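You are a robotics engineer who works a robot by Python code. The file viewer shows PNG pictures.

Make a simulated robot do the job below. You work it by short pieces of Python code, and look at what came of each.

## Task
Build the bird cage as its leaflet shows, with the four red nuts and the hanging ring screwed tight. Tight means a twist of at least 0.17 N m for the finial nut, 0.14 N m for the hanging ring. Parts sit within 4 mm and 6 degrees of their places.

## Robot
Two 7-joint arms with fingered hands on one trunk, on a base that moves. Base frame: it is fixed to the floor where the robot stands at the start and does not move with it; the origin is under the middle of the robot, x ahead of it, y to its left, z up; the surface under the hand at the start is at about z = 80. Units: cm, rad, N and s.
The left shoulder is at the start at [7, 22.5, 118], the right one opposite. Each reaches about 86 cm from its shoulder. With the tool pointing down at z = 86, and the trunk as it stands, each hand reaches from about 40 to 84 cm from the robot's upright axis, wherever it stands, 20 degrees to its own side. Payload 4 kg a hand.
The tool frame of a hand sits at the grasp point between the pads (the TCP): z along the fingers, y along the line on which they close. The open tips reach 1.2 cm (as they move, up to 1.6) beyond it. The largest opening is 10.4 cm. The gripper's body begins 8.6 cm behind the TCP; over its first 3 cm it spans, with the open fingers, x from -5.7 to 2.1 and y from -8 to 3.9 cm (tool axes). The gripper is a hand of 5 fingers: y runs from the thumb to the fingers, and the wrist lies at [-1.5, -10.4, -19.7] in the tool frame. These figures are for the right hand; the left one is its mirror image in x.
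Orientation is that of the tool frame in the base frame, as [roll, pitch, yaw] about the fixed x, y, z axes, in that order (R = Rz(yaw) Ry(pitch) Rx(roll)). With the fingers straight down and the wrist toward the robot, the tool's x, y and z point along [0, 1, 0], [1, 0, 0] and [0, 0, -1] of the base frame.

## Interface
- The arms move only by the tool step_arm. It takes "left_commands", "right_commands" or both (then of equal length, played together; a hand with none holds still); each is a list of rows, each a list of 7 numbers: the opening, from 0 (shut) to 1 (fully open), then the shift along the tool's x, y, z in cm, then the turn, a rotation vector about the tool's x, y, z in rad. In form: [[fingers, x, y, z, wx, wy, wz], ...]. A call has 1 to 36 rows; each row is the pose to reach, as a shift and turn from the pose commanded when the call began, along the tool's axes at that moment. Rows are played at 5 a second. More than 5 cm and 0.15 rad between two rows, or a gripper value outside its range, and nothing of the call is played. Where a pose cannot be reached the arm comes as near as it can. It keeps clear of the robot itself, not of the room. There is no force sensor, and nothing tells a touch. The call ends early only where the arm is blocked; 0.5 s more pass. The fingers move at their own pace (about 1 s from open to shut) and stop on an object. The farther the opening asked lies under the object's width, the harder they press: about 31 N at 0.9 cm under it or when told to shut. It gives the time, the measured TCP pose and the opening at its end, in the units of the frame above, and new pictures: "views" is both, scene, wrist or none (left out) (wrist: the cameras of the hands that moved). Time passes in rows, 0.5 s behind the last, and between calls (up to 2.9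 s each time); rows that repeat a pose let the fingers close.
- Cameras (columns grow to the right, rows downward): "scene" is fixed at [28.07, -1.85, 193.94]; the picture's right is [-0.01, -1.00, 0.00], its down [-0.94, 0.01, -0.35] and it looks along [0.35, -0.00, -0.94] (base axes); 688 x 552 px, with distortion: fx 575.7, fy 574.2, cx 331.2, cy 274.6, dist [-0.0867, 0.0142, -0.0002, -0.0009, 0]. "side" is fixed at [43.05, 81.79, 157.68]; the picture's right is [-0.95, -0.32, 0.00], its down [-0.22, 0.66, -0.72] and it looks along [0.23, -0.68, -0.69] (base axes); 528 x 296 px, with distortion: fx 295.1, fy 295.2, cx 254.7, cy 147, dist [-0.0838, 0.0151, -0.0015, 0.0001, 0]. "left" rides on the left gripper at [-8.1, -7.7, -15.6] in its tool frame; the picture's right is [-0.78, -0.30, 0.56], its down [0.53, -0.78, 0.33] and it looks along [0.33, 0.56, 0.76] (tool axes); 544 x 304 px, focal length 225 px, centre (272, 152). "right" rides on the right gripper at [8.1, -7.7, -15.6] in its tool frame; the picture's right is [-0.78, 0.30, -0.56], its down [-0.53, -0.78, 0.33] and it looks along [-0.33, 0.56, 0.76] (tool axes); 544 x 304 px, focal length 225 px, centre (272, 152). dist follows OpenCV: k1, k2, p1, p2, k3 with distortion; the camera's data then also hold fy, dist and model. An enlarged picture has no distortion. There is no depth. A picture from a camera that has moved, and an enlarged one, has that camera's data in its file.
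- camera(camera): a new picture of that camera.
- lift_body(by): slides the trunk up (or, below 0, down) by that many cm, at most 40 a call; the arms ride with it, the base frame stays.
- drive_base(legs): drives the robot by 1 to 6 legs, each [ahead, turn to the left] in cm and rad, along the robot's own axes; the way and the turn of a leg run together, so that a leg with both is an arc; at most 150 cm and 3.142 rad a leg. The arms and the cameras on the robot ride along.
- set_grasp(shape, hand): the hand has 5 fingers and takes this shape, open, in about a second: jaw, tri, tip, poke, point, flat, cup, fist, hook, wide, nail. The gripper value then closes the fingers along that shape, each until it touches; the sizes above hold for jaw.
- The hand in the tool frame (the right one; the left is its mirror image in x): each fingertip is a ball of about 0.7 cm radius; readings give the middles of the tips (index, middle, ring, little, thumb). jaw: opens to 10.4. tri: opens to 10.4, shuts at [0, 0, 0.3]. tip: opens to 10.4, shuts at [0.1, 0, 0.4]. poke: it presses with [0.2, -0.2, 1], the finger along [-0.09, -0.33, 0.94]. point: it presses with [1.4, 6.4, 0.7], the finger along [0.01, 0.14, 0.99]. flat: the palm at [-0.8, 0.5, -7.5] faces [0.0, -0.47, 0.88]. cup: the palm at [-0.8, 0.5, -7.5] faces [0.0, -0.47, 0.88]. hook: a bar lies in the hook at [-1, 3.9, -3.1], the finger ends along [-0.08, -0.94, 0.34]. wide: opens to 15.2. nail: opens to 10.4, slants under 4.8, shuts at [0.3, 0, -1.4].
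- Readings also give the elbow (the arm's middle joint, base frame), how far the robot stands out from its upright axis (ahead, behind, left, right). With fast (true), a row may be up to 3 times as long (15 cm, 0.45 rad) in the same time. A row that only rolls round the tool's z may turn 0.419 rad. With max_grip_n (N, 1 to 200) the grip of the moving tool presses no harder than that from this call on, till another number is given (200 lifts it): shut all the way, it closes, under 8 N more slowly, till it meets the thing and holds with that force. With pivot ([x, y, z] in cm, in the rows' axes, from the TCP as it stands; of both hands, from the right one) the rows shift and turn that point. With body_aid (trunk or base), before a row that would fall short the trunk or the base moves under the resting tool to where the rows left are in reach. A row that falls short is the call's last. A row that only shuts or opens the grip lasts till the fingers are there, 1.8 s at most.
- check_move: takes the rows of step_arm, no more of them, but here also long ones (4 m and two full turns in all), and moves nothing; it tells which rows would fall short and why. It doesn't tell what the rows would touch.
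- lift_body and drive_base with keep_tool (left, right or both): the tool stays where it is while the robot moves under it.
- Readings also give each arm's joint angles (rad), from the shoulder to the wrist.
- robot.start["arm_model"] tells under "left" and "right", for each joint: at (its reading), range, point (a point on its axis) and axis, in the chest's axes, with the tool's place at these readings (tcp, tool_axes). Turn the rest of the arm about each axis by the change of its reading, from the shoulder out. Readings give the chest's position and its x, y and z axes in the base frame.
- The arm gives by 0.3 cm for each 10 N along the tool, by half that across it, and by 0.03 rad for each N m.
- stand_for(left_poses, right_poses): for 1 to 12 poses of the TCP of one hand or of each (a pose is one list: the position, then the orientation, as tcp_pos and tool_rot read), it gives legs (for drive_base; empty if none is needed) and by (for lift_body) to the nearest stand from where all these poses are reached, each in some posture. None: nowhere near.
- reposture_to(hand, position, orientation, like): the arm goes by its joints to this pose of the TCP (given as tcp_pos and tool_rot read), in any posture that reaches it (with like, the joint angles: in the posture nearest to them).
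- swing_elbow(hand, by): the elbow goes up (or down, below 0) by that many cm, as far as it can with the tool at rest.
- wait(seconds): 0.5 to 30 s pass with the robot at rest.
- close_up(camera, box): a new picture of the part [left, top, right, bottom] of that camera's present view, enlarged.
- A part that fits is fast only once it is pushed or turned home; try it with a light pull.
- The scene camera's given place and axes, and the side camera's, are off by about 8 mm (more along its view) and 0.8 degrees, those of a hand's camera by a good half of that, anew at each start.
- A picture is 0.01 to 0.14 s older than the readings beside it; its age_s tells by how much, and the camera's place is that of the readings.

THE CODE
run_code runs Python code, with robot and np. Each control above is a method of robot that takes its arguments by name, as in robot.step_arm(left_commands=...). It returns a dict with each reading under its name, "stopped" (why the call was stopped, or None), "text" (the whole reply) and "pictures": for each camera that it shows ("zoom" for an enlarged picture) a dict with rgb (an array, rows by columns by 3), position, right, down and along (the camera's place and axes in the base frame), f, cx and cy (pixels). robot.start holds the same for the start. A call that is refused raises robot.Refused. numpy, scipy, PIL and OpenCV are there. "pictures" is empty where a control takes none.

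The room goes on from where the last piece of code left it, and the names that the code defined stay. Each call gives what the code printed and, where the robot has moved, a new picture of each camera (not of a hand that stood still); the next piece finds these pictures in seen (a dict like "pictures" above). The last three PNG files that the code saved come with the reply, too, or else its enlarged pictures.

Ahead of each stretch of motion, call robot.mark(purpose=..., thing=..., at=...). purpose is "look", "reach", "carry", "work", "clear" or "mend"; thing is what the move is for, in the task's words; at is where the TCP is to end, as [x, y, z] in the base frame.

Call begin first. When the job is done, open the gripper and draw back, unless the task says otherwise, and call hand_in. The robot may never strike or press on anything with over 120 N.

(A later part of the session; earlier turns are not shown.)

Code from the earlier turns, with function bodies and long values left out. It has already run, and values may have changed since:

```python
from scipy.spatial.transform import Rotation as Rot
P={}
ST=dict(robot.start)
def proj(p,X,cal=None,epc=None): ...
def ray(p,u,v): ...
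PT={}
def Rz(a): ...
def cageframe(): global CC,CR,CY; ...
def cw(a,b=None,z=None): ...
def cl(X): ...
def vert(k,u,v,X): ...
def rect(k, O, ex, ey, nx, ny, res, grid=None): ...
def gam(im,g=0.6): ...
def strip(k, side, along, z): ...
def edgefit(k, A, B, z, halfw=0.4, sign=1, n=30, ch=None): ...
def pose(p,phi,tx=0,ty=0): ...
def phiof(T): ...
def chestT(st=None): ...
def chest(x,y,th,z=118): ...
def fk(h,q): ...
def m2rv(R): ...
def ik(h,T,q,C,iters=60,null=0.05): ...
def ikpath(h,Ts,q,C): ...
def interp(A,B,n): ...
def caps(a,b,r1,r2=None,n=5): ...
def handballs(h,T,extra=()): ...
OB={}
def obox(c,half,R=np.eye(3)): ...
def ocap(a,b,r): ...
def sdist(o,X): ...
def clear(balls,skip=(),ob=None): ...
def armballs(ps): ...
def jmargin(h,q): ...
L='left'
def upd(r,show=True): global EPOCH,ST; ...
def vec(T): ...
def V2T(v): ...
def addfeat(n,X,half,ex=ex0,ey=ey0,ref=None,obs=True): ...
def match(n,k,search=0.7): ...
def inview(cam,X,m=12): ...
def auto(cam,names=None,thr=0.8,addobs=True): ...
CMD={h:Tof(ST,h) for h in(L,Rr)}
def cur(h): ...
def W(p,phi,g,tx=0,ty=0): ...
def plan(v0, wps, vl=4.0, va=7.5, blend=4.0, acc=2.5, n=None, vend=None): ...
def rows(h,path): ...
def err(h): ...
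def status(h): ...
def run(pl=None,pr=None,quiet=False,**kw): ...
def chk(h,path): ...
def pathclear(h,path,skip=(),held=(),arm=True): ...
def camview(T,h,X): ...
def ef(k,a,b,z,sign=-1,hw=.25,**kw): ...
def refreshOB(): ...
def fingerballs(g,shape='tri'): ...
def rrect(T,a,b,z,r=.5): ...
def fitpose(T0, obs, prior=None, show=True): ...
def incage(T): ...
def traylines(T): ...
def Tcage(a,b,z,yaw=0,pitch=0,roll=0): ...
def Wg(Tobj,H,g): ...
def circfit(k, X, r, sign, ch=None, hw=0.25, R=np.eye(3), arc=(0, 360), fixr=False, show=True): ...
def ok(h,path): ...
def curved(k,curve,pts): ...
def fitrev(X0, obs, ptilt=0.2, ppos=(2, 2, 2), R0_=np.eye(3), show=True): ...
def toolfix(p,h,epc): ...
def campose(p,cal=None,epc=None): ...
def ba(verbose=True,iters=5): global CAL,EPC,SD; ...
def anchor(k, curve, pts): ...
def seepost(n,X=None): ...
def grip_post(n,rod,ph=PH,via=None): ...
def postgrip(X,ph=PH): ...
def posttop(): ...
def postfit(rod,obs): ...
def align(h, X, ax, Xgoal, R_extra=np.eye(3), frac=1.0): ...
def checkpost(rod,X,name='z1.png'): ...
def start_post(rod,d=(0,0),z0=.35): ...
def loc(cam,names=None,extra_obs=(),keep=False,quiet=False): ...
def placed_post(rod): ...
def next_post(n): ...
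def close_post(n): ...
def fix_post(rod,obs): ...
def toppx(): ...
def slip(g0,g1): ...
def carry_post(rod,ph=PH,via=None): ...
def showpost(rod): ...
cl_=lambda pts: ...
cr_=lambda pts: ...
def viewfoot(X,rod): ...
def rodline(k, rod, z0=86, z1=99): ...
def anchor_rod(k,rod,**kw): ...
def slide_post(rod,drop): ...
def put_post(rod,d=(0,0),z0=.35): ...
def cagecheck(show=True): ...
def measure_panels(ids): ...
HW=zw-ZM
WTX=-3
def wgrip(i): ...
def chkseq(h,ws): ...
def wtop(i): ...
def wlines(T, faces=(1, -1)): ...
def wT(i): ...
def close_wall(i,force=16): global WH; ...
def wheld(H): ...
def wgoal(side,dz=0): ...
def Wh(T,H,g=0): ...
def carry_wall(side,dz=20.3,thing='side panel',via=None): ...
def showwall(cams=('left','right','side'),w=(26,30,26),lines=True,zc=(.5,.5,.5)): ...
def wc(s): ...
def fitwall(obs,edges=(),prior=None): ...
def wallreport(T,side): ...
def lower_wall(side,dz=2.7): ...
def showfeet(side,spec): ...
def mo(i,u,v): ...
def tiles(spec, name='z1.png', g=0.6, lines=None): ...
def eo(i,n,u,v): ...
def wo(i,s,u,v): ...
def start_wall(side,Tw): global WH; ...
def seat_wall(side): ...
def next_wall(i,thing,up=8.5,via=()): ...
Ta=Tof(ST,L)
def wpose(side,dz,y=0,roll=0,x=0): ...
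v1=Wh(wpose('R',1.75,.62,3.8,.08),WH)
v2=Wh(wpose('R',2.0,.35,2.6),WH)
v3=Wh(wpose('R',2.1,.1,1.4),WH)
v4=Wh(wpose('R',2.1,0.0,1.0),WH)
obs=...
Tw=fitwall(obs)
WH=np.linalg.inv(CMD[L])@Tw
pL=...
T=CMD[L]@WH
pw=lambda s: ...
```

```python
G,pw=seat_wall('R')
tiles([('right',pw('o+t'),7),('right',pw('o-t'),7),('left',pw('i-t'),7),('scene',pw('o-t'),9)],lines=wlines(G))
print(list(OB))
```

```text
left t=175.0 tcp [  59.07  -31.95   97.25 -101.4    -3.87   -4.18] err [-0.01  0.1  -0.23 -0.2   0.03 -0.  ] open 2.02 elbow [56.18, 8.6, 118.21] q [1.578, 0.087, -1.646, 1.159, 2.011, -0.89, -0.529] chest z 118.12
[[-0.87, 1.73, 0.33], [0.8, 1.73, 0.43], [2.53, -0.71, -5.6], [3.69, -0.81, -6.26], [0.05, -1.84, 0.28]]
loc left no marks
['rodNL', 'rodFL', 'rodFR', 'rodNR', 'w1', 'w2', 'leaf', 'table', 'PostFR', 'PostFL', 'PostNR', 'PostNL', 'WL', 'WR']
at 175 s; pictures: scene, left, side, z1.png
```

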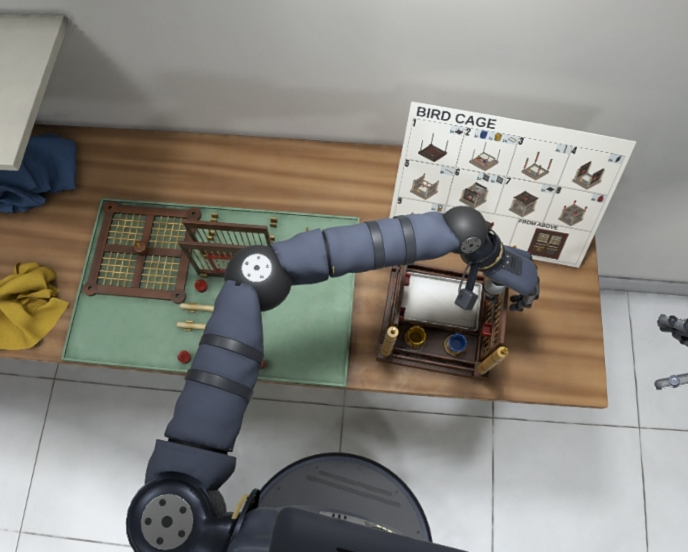

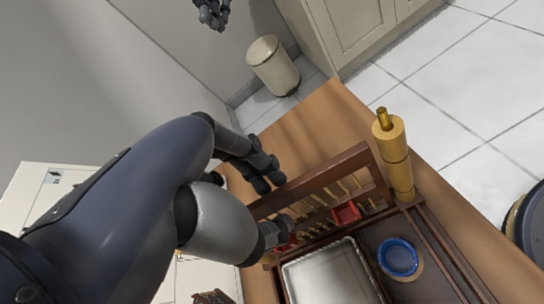

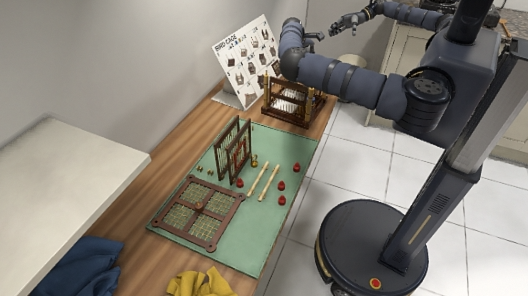

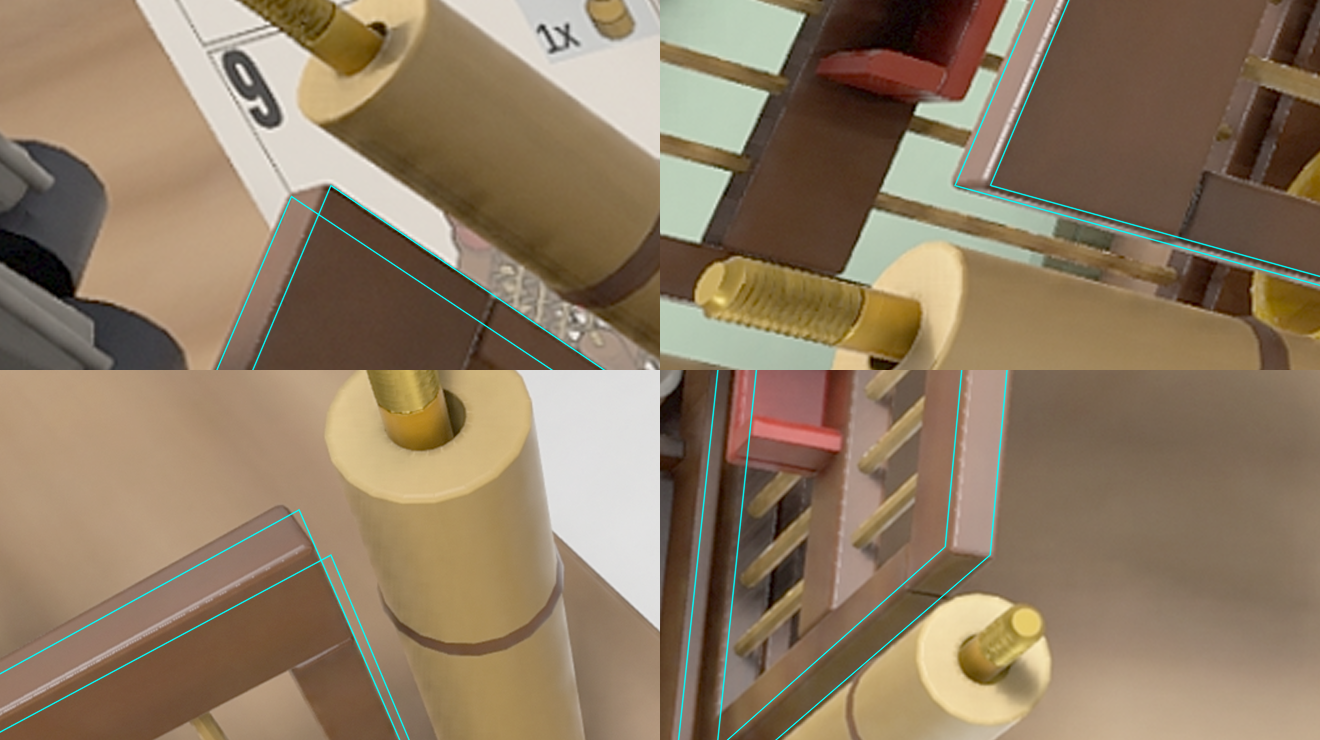

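```python
cagecheck()
loc('left',extra_obs=[eo(2,'rNR',398,322)] if 0 else [],quiet=True)
tiles([('left',cw(-3.5,-8.3,90.5),7),('left',cw(3.5,-8.3,90.5),7),('scene',cw(-3.5,-8.3,90.5),8),('right',cw(-3.5,8.3,90.5),8),('left',PT['rNR'],6),('left',PT['bNR_fl'],8)])
```

```text
{'rFL': ([-0.09, -0.04], np.float64(0.32)), 'rFR': ([-0.02, -0.02], np.float64(0.18)), 'rNR': ([0.0, -0.01], np.float64(0.2)), 'rNL': ([-0.01, -0.02], np.float64(0.2))}
loc left no marks
at 175 s; pictures: z1.png
```

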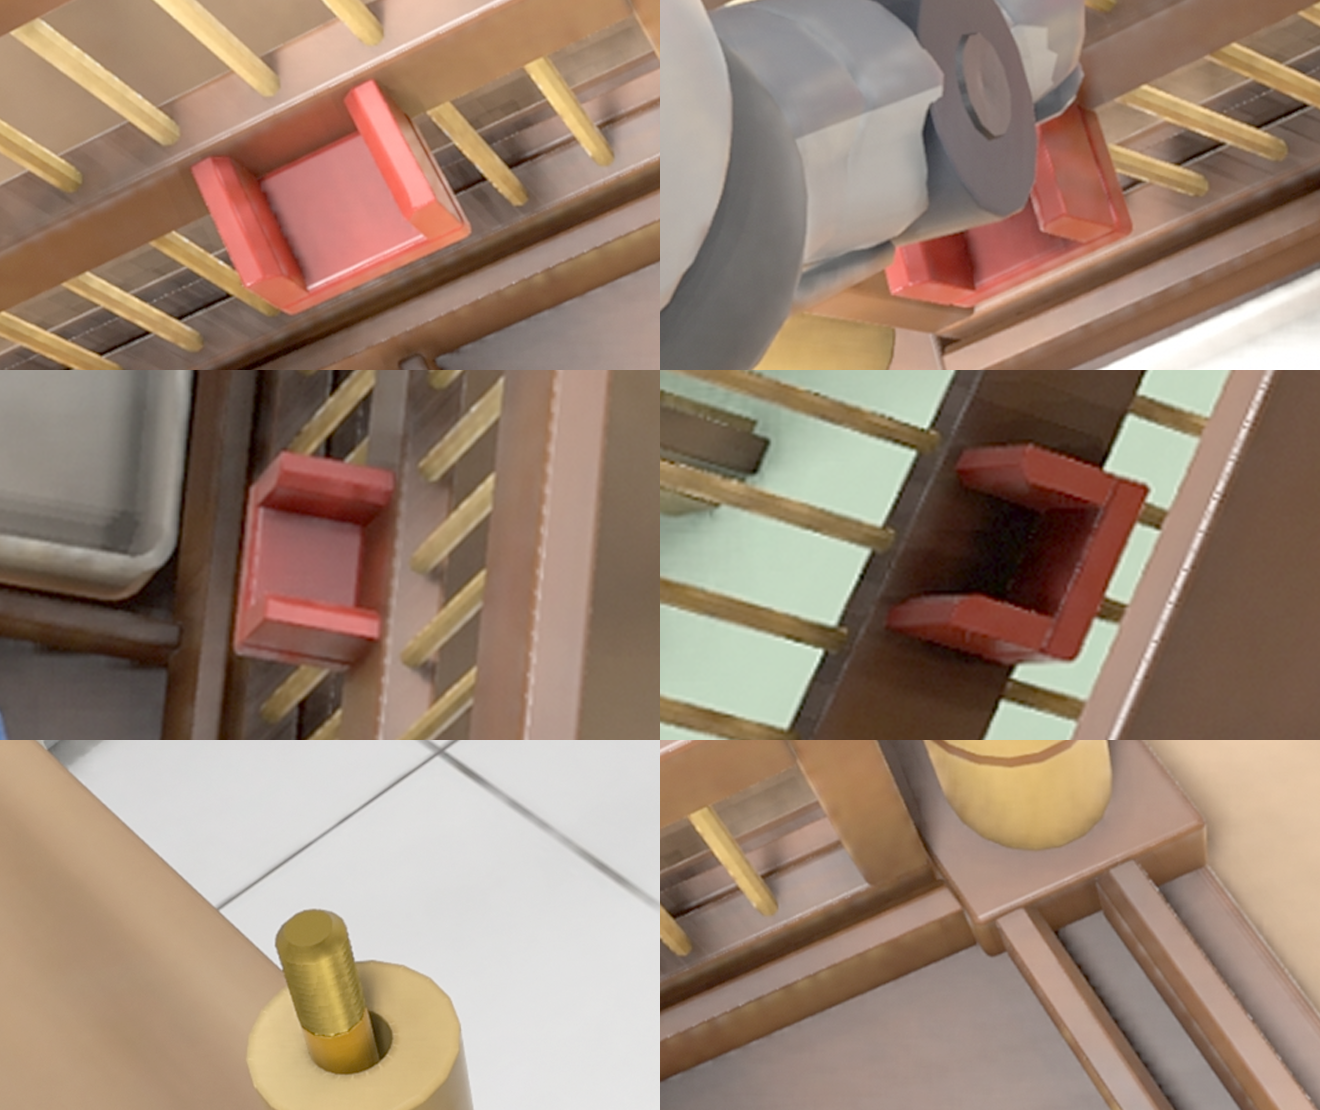

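```python
loc('left',extra_obs=[eo(4,'rNR',311,929),eo(5,'bNR_fl',978,920),eo(5,'bNR_nl',1203,822)])
def onb(k,uv,b):
    o,d=ray(k,*uv); n=cw(0,1,0)-cw(0,0,0); s=((cw(0,b,0)-o)@n)/(d@n); return np.round(cl(o+s*d),2)
for nm,i,u,v,b in [('Rf floor far',0,260,181,-8.84),('Rf floor near',0,358,131,-8.84),('Rf floor far sc',2,362,525,-8.84),('Rf top far',0,194,166,-8.84),('Rf top near',0,372,80,-8.84),('Rf top far sc',2,393,474,-8.84),('Rf top near sc',2,377,638,-8.84),('Lf top far',3,962,455,8.84),('Lf top near',3,888,622,8.84),('Lf floor far',3,1040,507,8.84),('Rb top near',1,1078,105,-8.84)]:
    try: print(nm,onb('f%d'%i,mo(i,u,v),b))
    except Exception as e: print(e)
```

```text
loc left 3 marks rms 1.6 [ 0.01 -0.04 -0.02] [-0.11  0.12  0.05]
Rf floor far [-2.82 -8.84 89.69]
Rf floor near [-4.05 -8.84 89.8 ]
Rf floor far sc [-2.76 -8.84 89.6 ]
Rf top far [-2.47 -8.84 91.03]
Rf top near [-4.57 -8.84 91.05]
Rf top far sc [-2.49 -8.84 91.  ]
Rf top near sc [-4.6  -8.84 91.02]
Lf top far [-2.42  8.84 91.07]
Lf top near [-4.44  8.84 91.04]
Lf floor far [-2.71  8.84 89.89]
Rb top near [ 2.47 -8.84 89.74]
at 175 s; pictures: 1204_zoom.png, 1205_zoom.png, 1206_zoom.png
```

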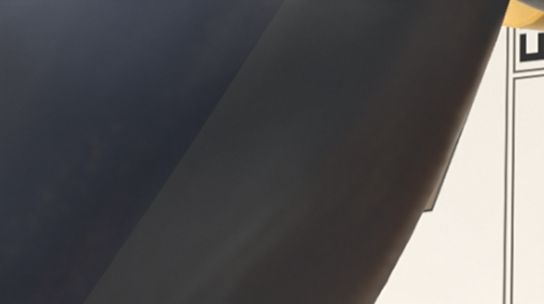

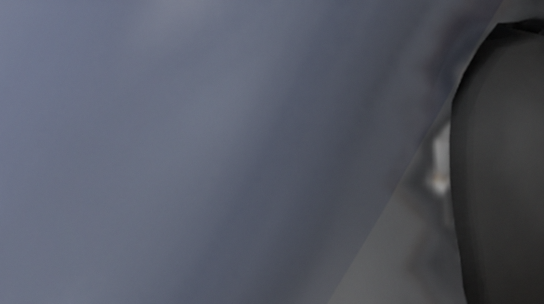

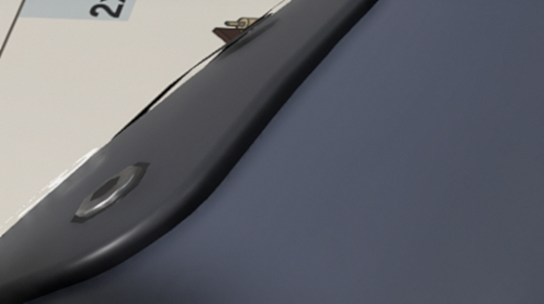

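```python
def brl(a0,s,zf=89.7,pr=1.25):
    out=[]
    prof=[(-1.05,1.33),(-.69,.9),(-.69,0),(.69,0),(.69,.9),(1.05,1.33),(1.05,-.32),(-1.05,-.32),(-1.05,1.33)]
    for b in(8.84,8.84-pr): out.append([cw(a0+da,s*b,zf+dz) for da,dz in prof])
    return out
ln=sum([brl(a,s) for a in(-3.48,3.48) for s in(1,-1)],[])
tiles([('left',cw(-3.5,-8.3,90.5),7),('left',cw(3.5,-8.3,90.5),7),('right',cw(3.5,8.3,90.5),8),('right',cw(-3.5,8.3,90.5),8),('scene',cw(0,8.3,90.5),20),('side',cw(0,0,90.5),30)],lines=ln)
```

```text
at 175 s; pictures: z1.png
```

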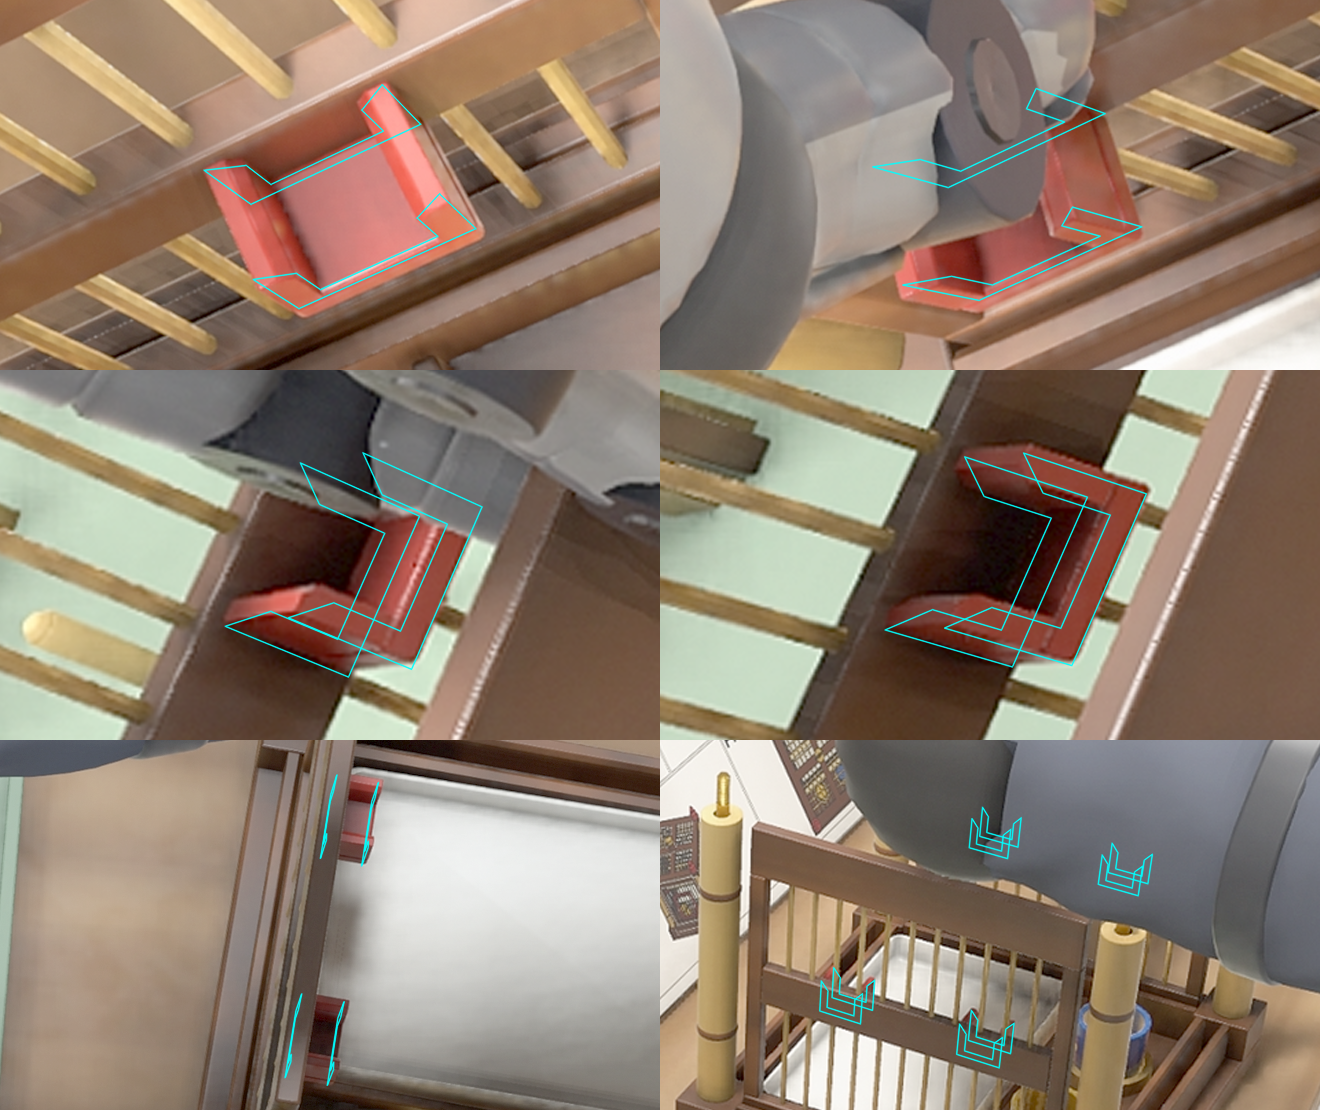

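```python
print(WTX, [k for k in PT if 'er' in k or k.startswith('p')])
tiles([('side',[60.8,21.8,81.5],30),('scene',[60.8,23.8,81.5],26)],lines=[[[62.8,21.6,81.5]+s*8.4*np.array([np.sin(np.radians(5.5)),np.cos(np.radians(5.5)),0]) for s in(-1,1)],[[58.8,22.0,81.5]+s*8.4*np.array([np.sin(np.radians(5.5)),np.cos(np.radians(5.5)),0]) for s in(-1,1)]])
c=cur(L); u=c.copy(); u[2]+=8; u[6]=.22
gP=np.array([62.8,21.6,82.05])
pL=plan(c,[u,W([65,-5,106],-45,.22),W([63,18,101],-8,.22),W(gP+[-.3,0,10],-5.5,.22),W(gP+[0,0,3.2],-5.5,.22)],blend=[2.5,8,6,4]); pathclear(L,pL[2:],skip=['table']); print(ok(L,pL))
```

```text
-3 ['pFL', 'pFR', 'pNL', 'pNR']
rows 20 hand (2.9, 'w1', 42, 18) arm (14.8, 'w1', 0, 19) held (99,)
True
at 175 s; pictures: scene, side, z1.png
```

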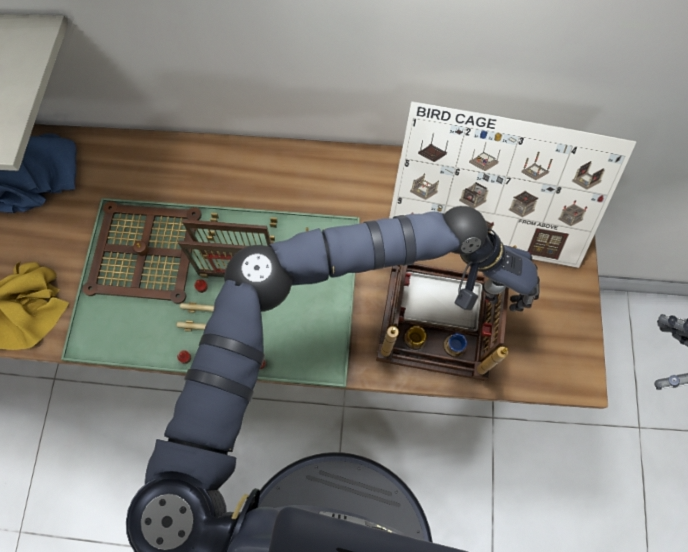

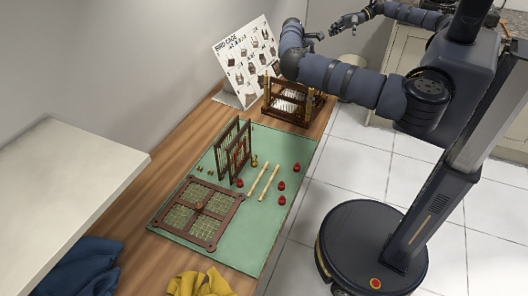

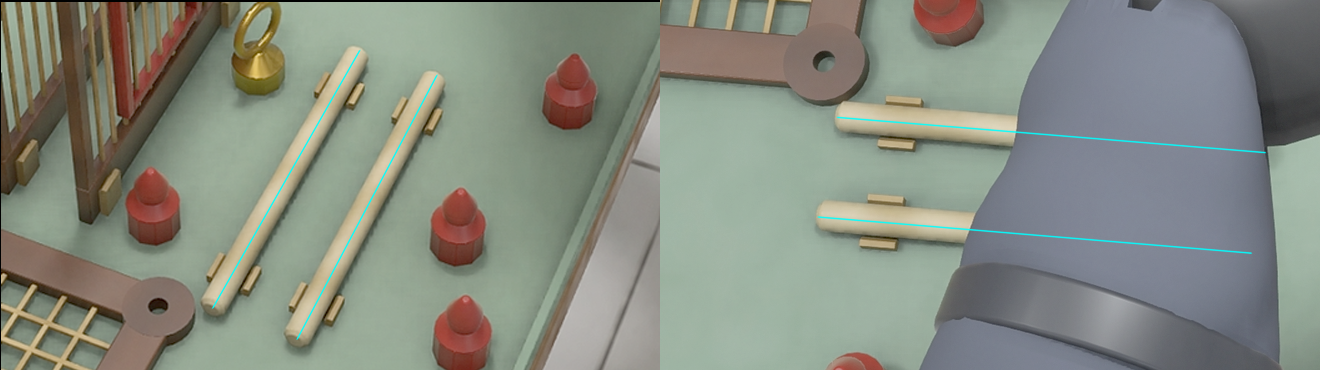

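```python
robot.mark(purpose='reach',thing='perch',at=list(map(float,gP))); run(pL); loc('left')
PL_=16.9; PR_=.635
def perchT(c,yaw): 
    T=np.eye(4); T[:3,:3]=Rot.from_euler('z',yaw,degrees=True).as_matrix(); T[:3,3]=c; return T
def plines(T,cams=None,Lp=None):
    Lp=Lp or PL_; out=[]
    for s in(-1,1): out.append([(T@[PR_*np.cos(a),s*Lp/2,PR_*np.sin(a),1])[:3] for a in np.linspace(0,2*np.pi,25)])
    out.append([(T@[0,s*Lp/2,0,1])[:3] for s in(-1,1)])
    return out
T1=perchT([62.8,21.6,81.52],-5.5); T2=perchT([58.8,22.0,81.52],-5.5); e=lambda T,s:(T@[0,s*PL_/2,0,1])[:3]
tiles([('left',e(T1,-1),7),('left',e(T1,1),9),('left',e(T2,-1),7),('left',e(T2,1),9),('side',e(T1,-1),14),('side',e(T1,1),14)],lines=plines(T1)+plines(T2))
```

```text
left t=179.8 tcp [62.79 21.77 85.11 -5.6   0.09  0.06] err [-0.01  0.17 -0.14  0.07  0.09 -0.1 ] open 2.21 elbow [37.27, 48.04, 117.61] q [1.864, 1.515, -2.363, 2.232, 0.572, -0.902, 1.34] chest z 117.97
loc left no marks
at 180 s; pictures: scene, left, side, z1.png
```

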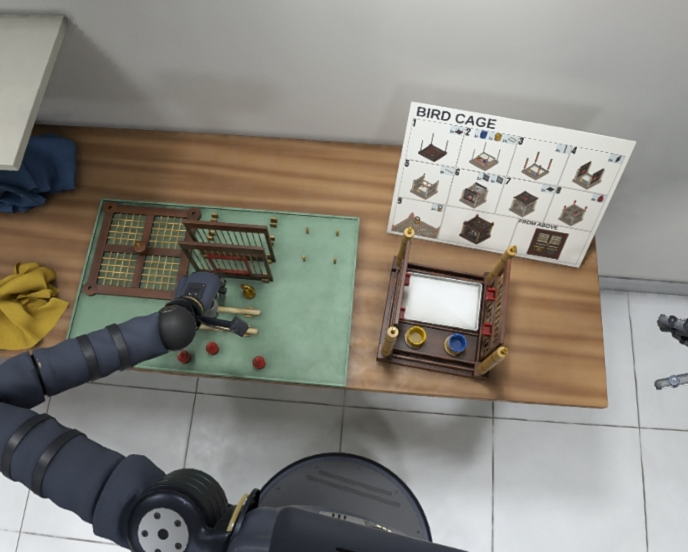

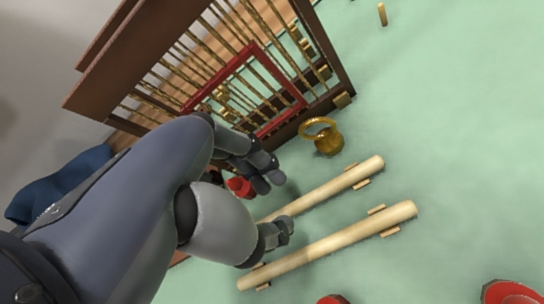

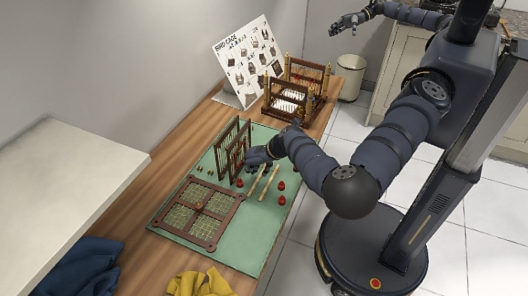

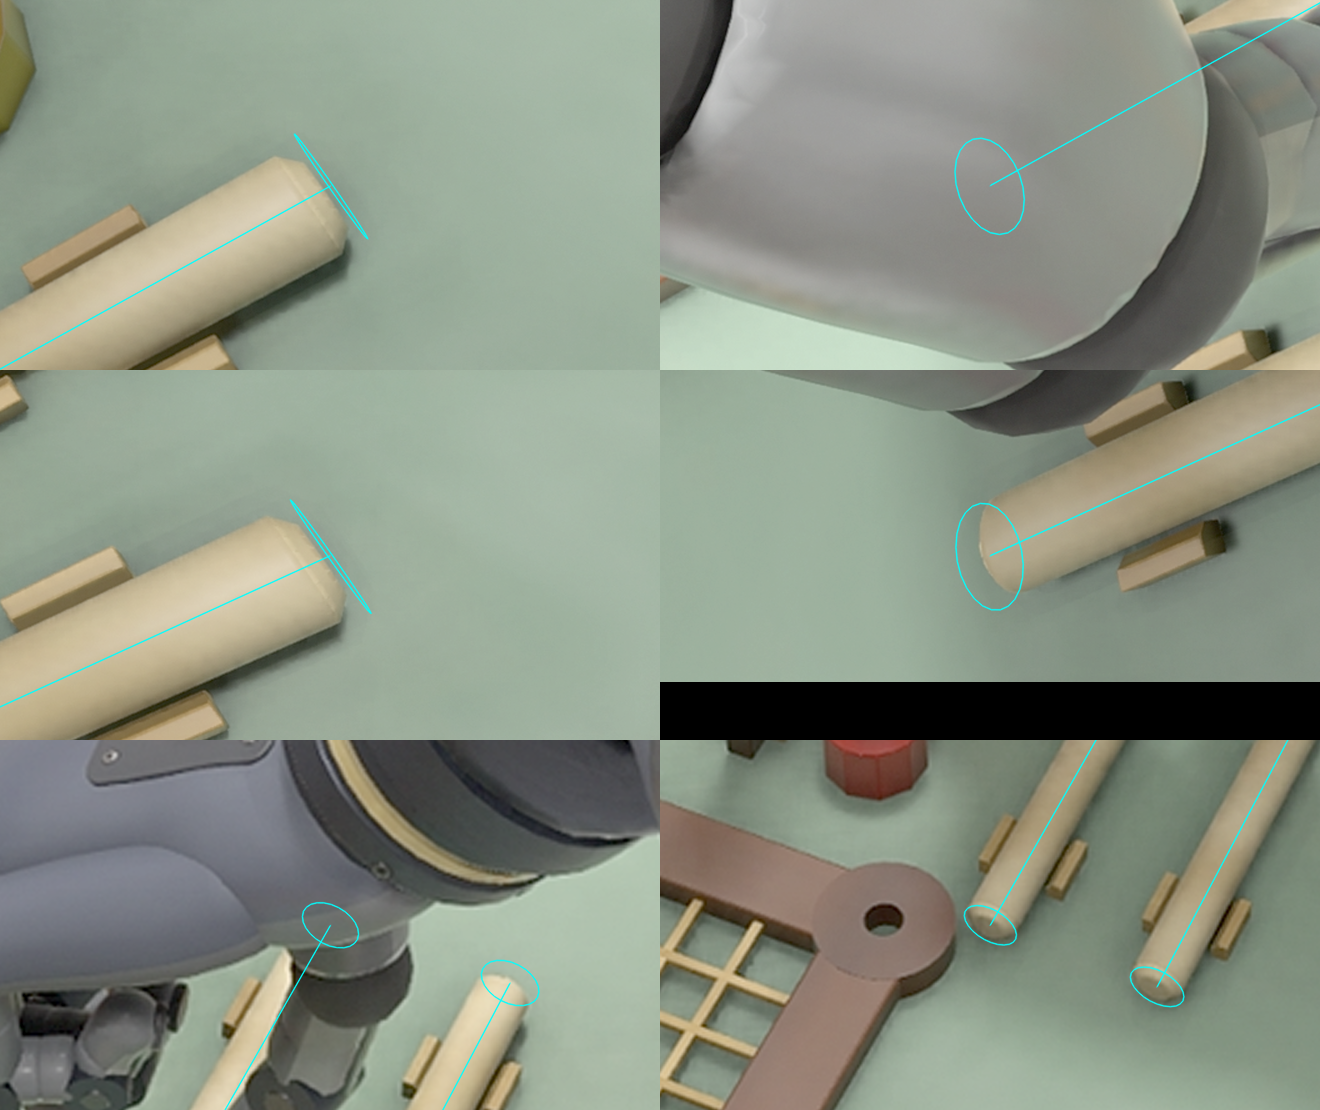

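```python
tiles([('left',[66,15.3,83.3],9),('scene',[66,15.3,83.3],10),('left',[54.6,22.7,82.5],9),('scene',[54.6,22.7,82.5],10),('left',[51.6,13.2,82.5],9),('scene',[51.6,13.2,82.5],10)])
for i in range(6): P['ring%d'%i]=dict(P['f%d'%i])
```

```text
at 180 s; pictures: z1.png
```

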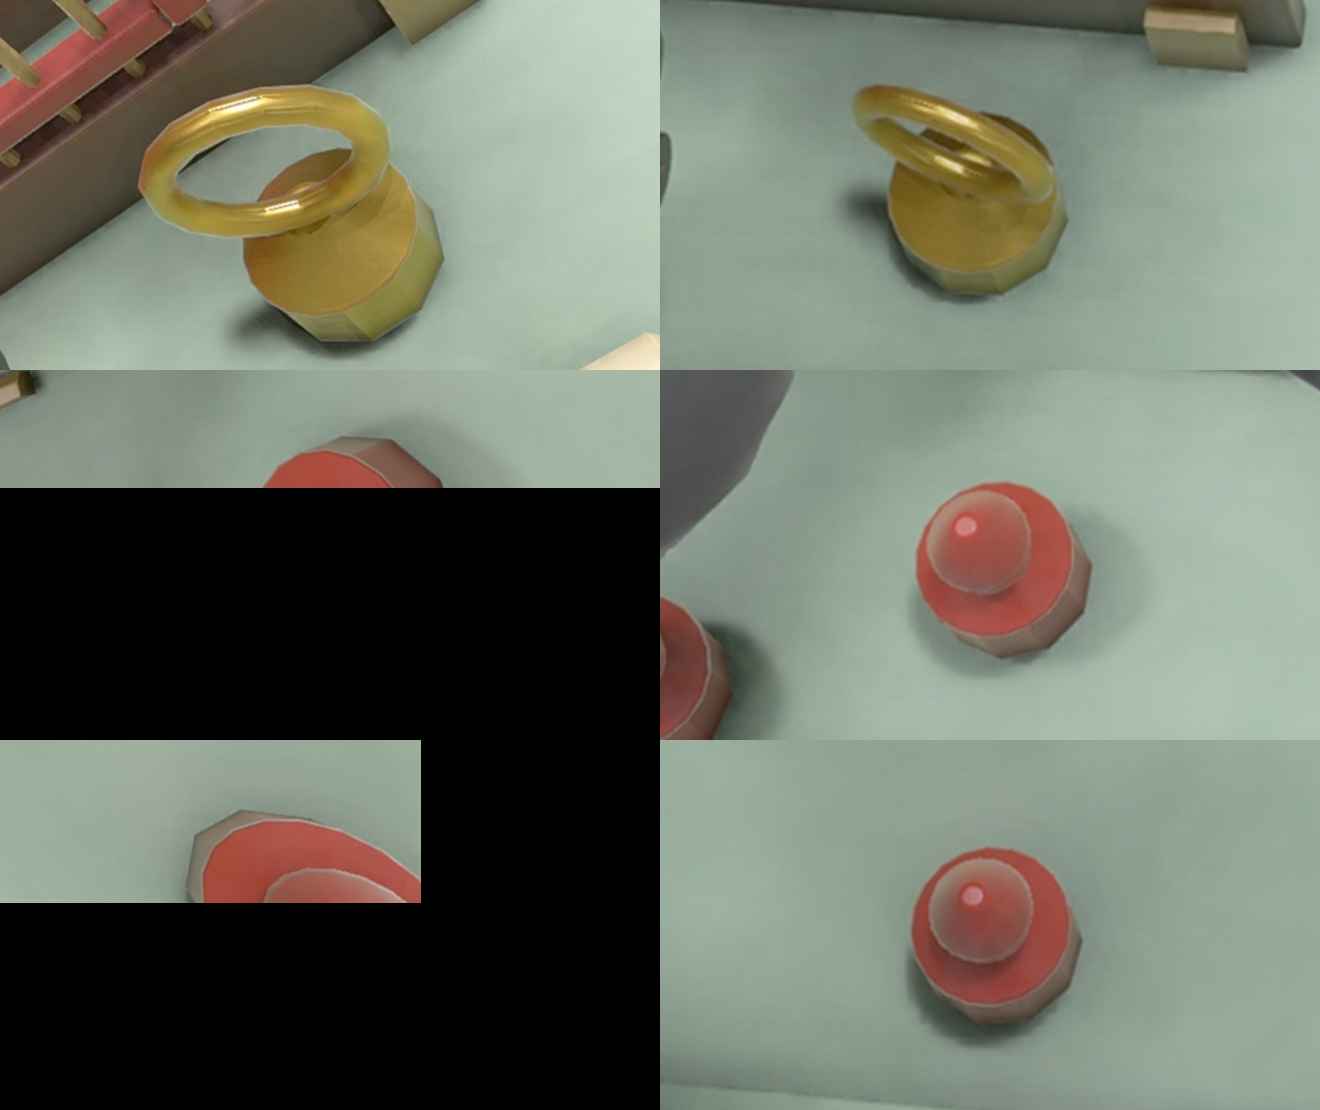

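```python
PR_=.59
gP=np.array([62.86,21.6,82.0]); T1=perchT([62.76,21.6,81.48],-5.5)
robot.mark(purpose='reach',thing='perch',at=list(map(float,gP)))
pL=plan(cur(L),[W(gP,-5.5,.2)],vl=1.5); pL=np.vstack([pL,W(gP,-5.5,0)])
run(pL,max_grip_n=10); print(ST['left_fingertips'])
tiles([('left',T1[:3,3],9),('side',T1[:3,3],14),('left',e(T1,-1),7),('side',e(T1,1),14)],lines=plines(T1))
```

```text
left t=181.8 tcp [63.04 21.62 82.19 -5.6   0.09  0.06] err [ 0.18  0.02  0.19  0.07  0.09 -0.1 ] open 0.72 elbow [38.83, 47.43, 117.01] q [1.778, 1.456, -2.382, 2.183, 0.463, -0.848, 1.463] chest z 117.51
[[-0.89, 1.03, 0.37], [0.79, 1.1, 0.42], [2.55, -0.71, -5.45], [3.69, -0.81, -6.26], [-0.04, -1.33, 0.27]]
at 182 s; pictures: scene, left, side, z1.png
```

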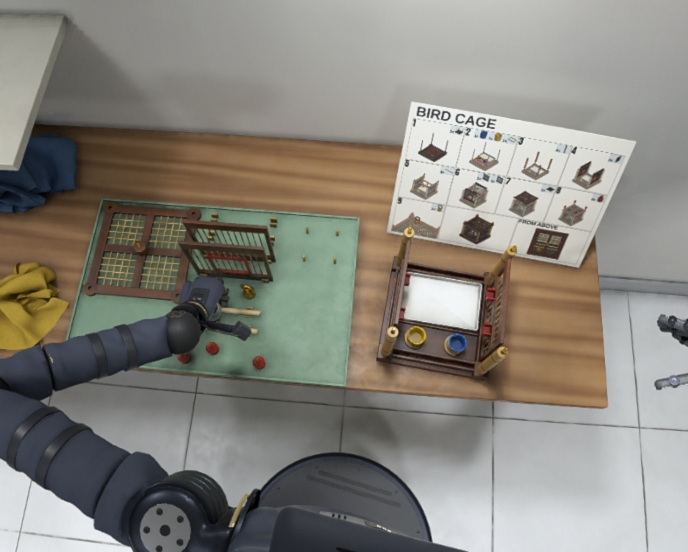

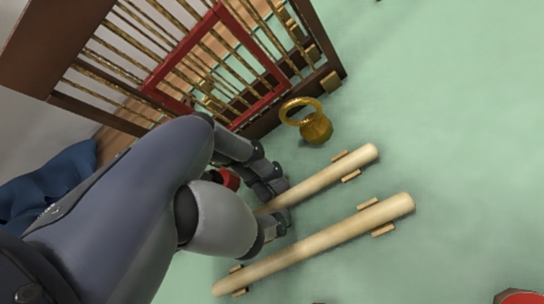

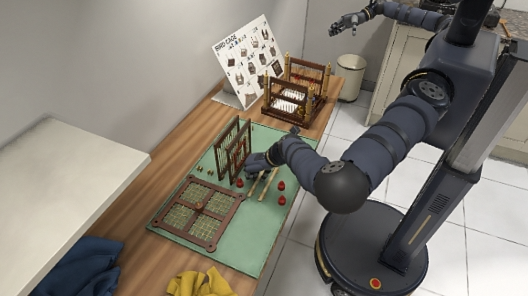

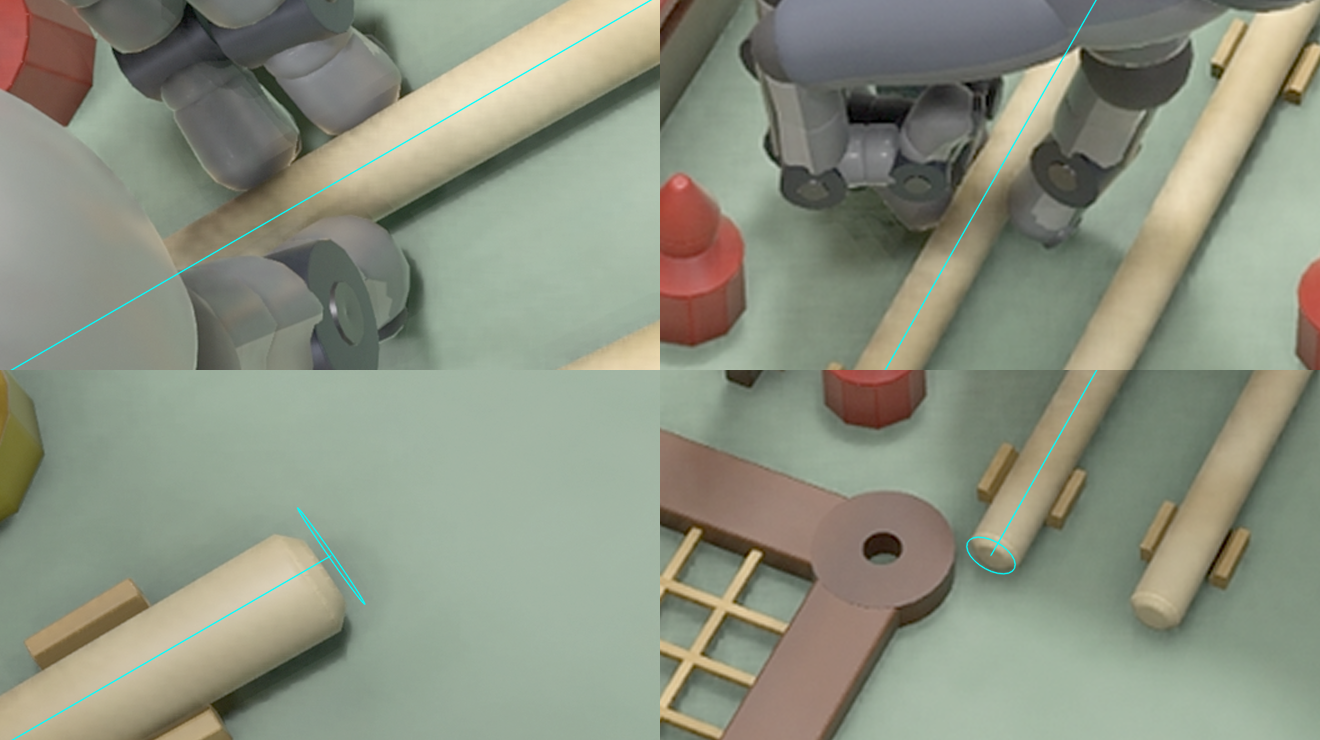

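```python
PH=np.linalg.inv(CMD[L])@T1
def pgoal(a,dz=0,b=0): return Tcage(a,b,89.7+PR_+dz,0)
print(Wh(pgoal(3.48),PH).round(2))
robot.mark(purpose='carry',thing='perch',at=list(map(float,Wh(pgoal(3.48),PH)[:3])))
c=cur(L); pL=np.array([c+[0,0,dz,0,0,0,0] for dz in(.5,1.3,2.4,3.6)]); run(pL); print(ST['left_fingertips'])
T=CMD[L]@PH
tiles([('left',T[:3,3],9),('side',T[:3,3],14),('left',e(T,-1),7),('side',e(T,1),14)],lines=plines(T))
```

```text
[ 64.18 -23.64  90.81 -11.52   0.     0.     0.  ]
left t=183.1 tcp [62.79 21.52 85.52 -5.6   0.09  0.17] err [-0.07 -0.08 -0.08  0.18  0.07 -0.1 ] open 0.77 elbow [36.92, 48.3, 117.22] q [1.845, 1.529, -2.316, 2.241, 0.6, -0.92, 1.311] chest z 117.5
[[-0.9, 0.87, 0.39], [0.84, 0.97, 0.27], [2.49, -0.63, -6.43], [3.65, -0.75, -6.95], [0.02, -1.18, 0.29]]
at 183 s; pictures: scene, left, side, z1.png
```

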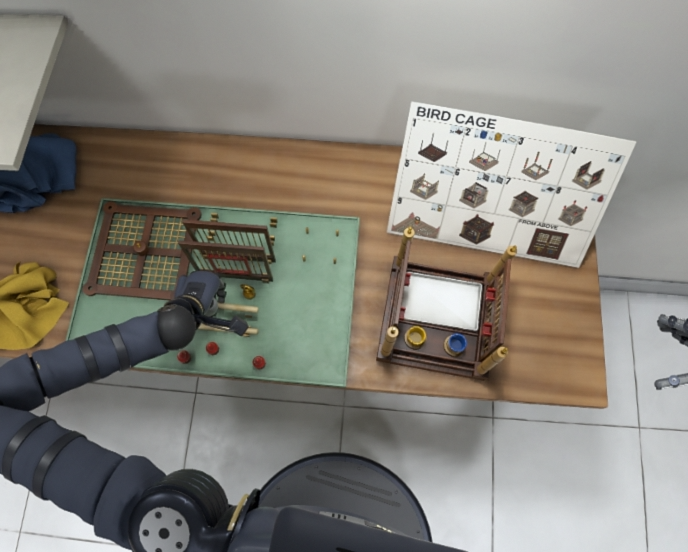

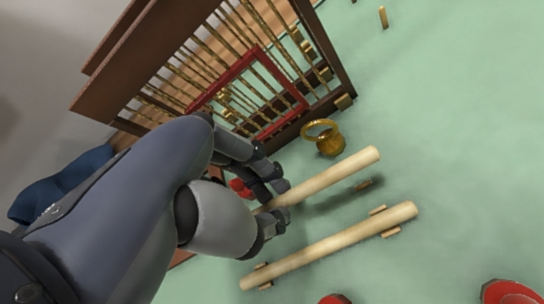

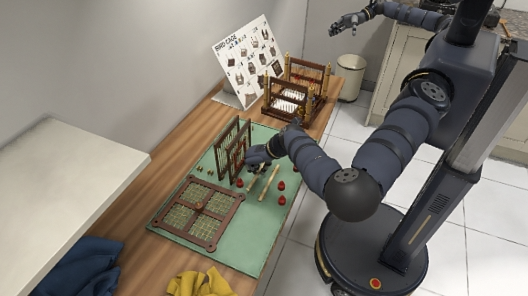

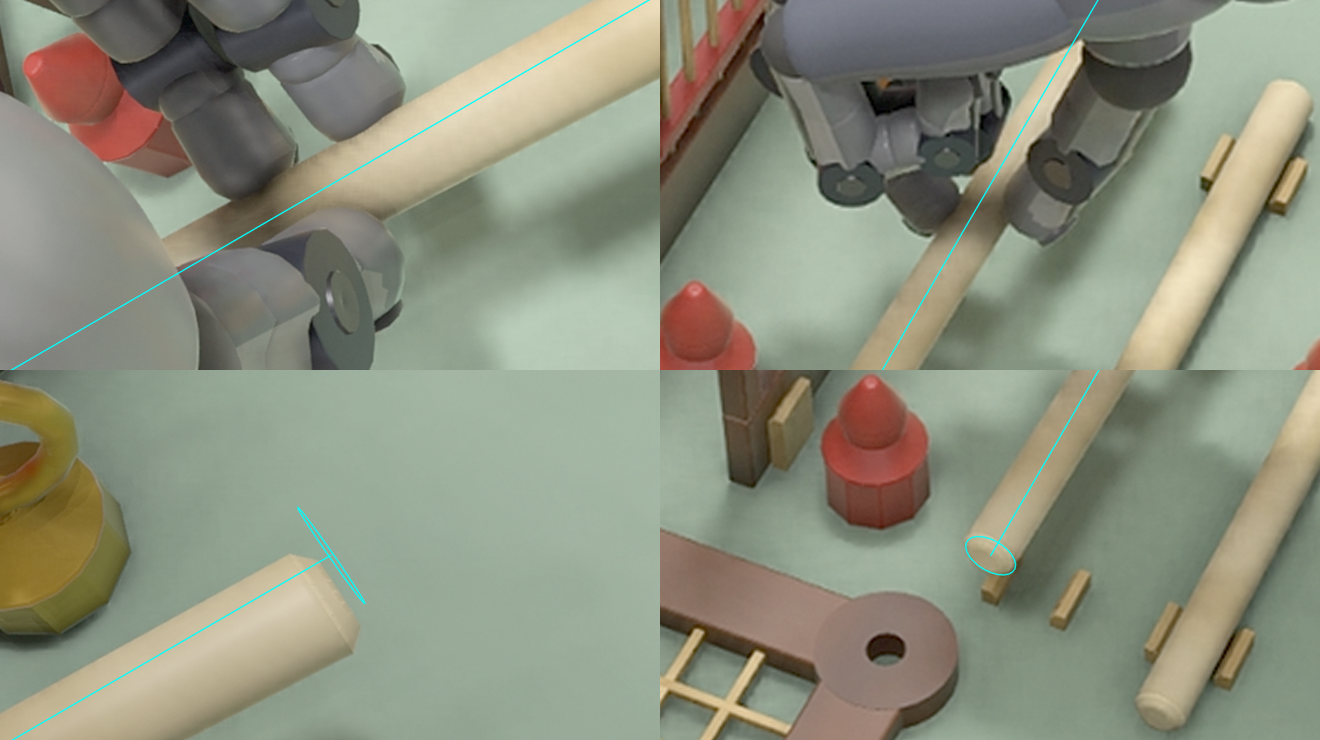

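```python
def pheld(H): return [((H@[0,y,0,1])[:3],.6) for y in np.linspace(-8.1,8.1,15)]
def carry_perch(a):
    c=cur(L); v=Wh(pgoal(a,9.2),PH); top=v.copy(); top[2]=103.5; up=c.copy(); up[2]=103.5; up[0]+=0; up[1]-=3
    mid=c.copy(); mid[2]=92; 
    pL=plan(c,[mid,up,W([65,-3,104],-9,0),top,v],blend=[3,7,8,2.5],vl=3.6,acc=3.0)
    pathclear(L,pL,skip=['table'],held=pheld(PH))
    if ok(L,pL):
        run(np.vstack([pL,pL[-1:]])); print(ST['left_fingertips']); loc('left'); loc('right'); return CMD[L]@PH
T=carry_perch(3.48)
tiles([('left',e(T,-1),6),('right',e(T,-1),6),('scene',e(T,-1),8),('right',e(T,1),8),('side',e(T,1),12),('scene',e(T,1),8)],lines=plines(T))
```

```text
rows 21 hand (3.2, 'w1', 35, 0) arm (15.2, 'w1', 0, 0) held (0.8, 'WL', 14, 20)
left t=188.0 tcp [ 64.21 -23.64 100.   -11.73   0.21   0.  ] err [ 0.03 -0.   -0.01  0.04  0.2  -0.22] open 0.68 elbow [55.88, 10.71, 124.67] q [1.799, 0.134, -1.784, 1.562, 1.147, -1.375, 1.602] chest z 117.52
[[-0.9, 0.87, 0.39], [0.84, 0.97, 0.27], [2.49, -0.36, -6.48], [3.75, -0.59, -7.07], [0.06, -1.19, 0.31]]
loc left 6 marks rms 0.5 [-0.06  0.01 -0.05] [-0.05  0.02  0.16]
loc right 10 marks rms 0.3 [-0.02  0.06 -0.03] [-0.03 -0.03 -0.01]
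at 188 s; pictures: scene, left, side, z1.png
```

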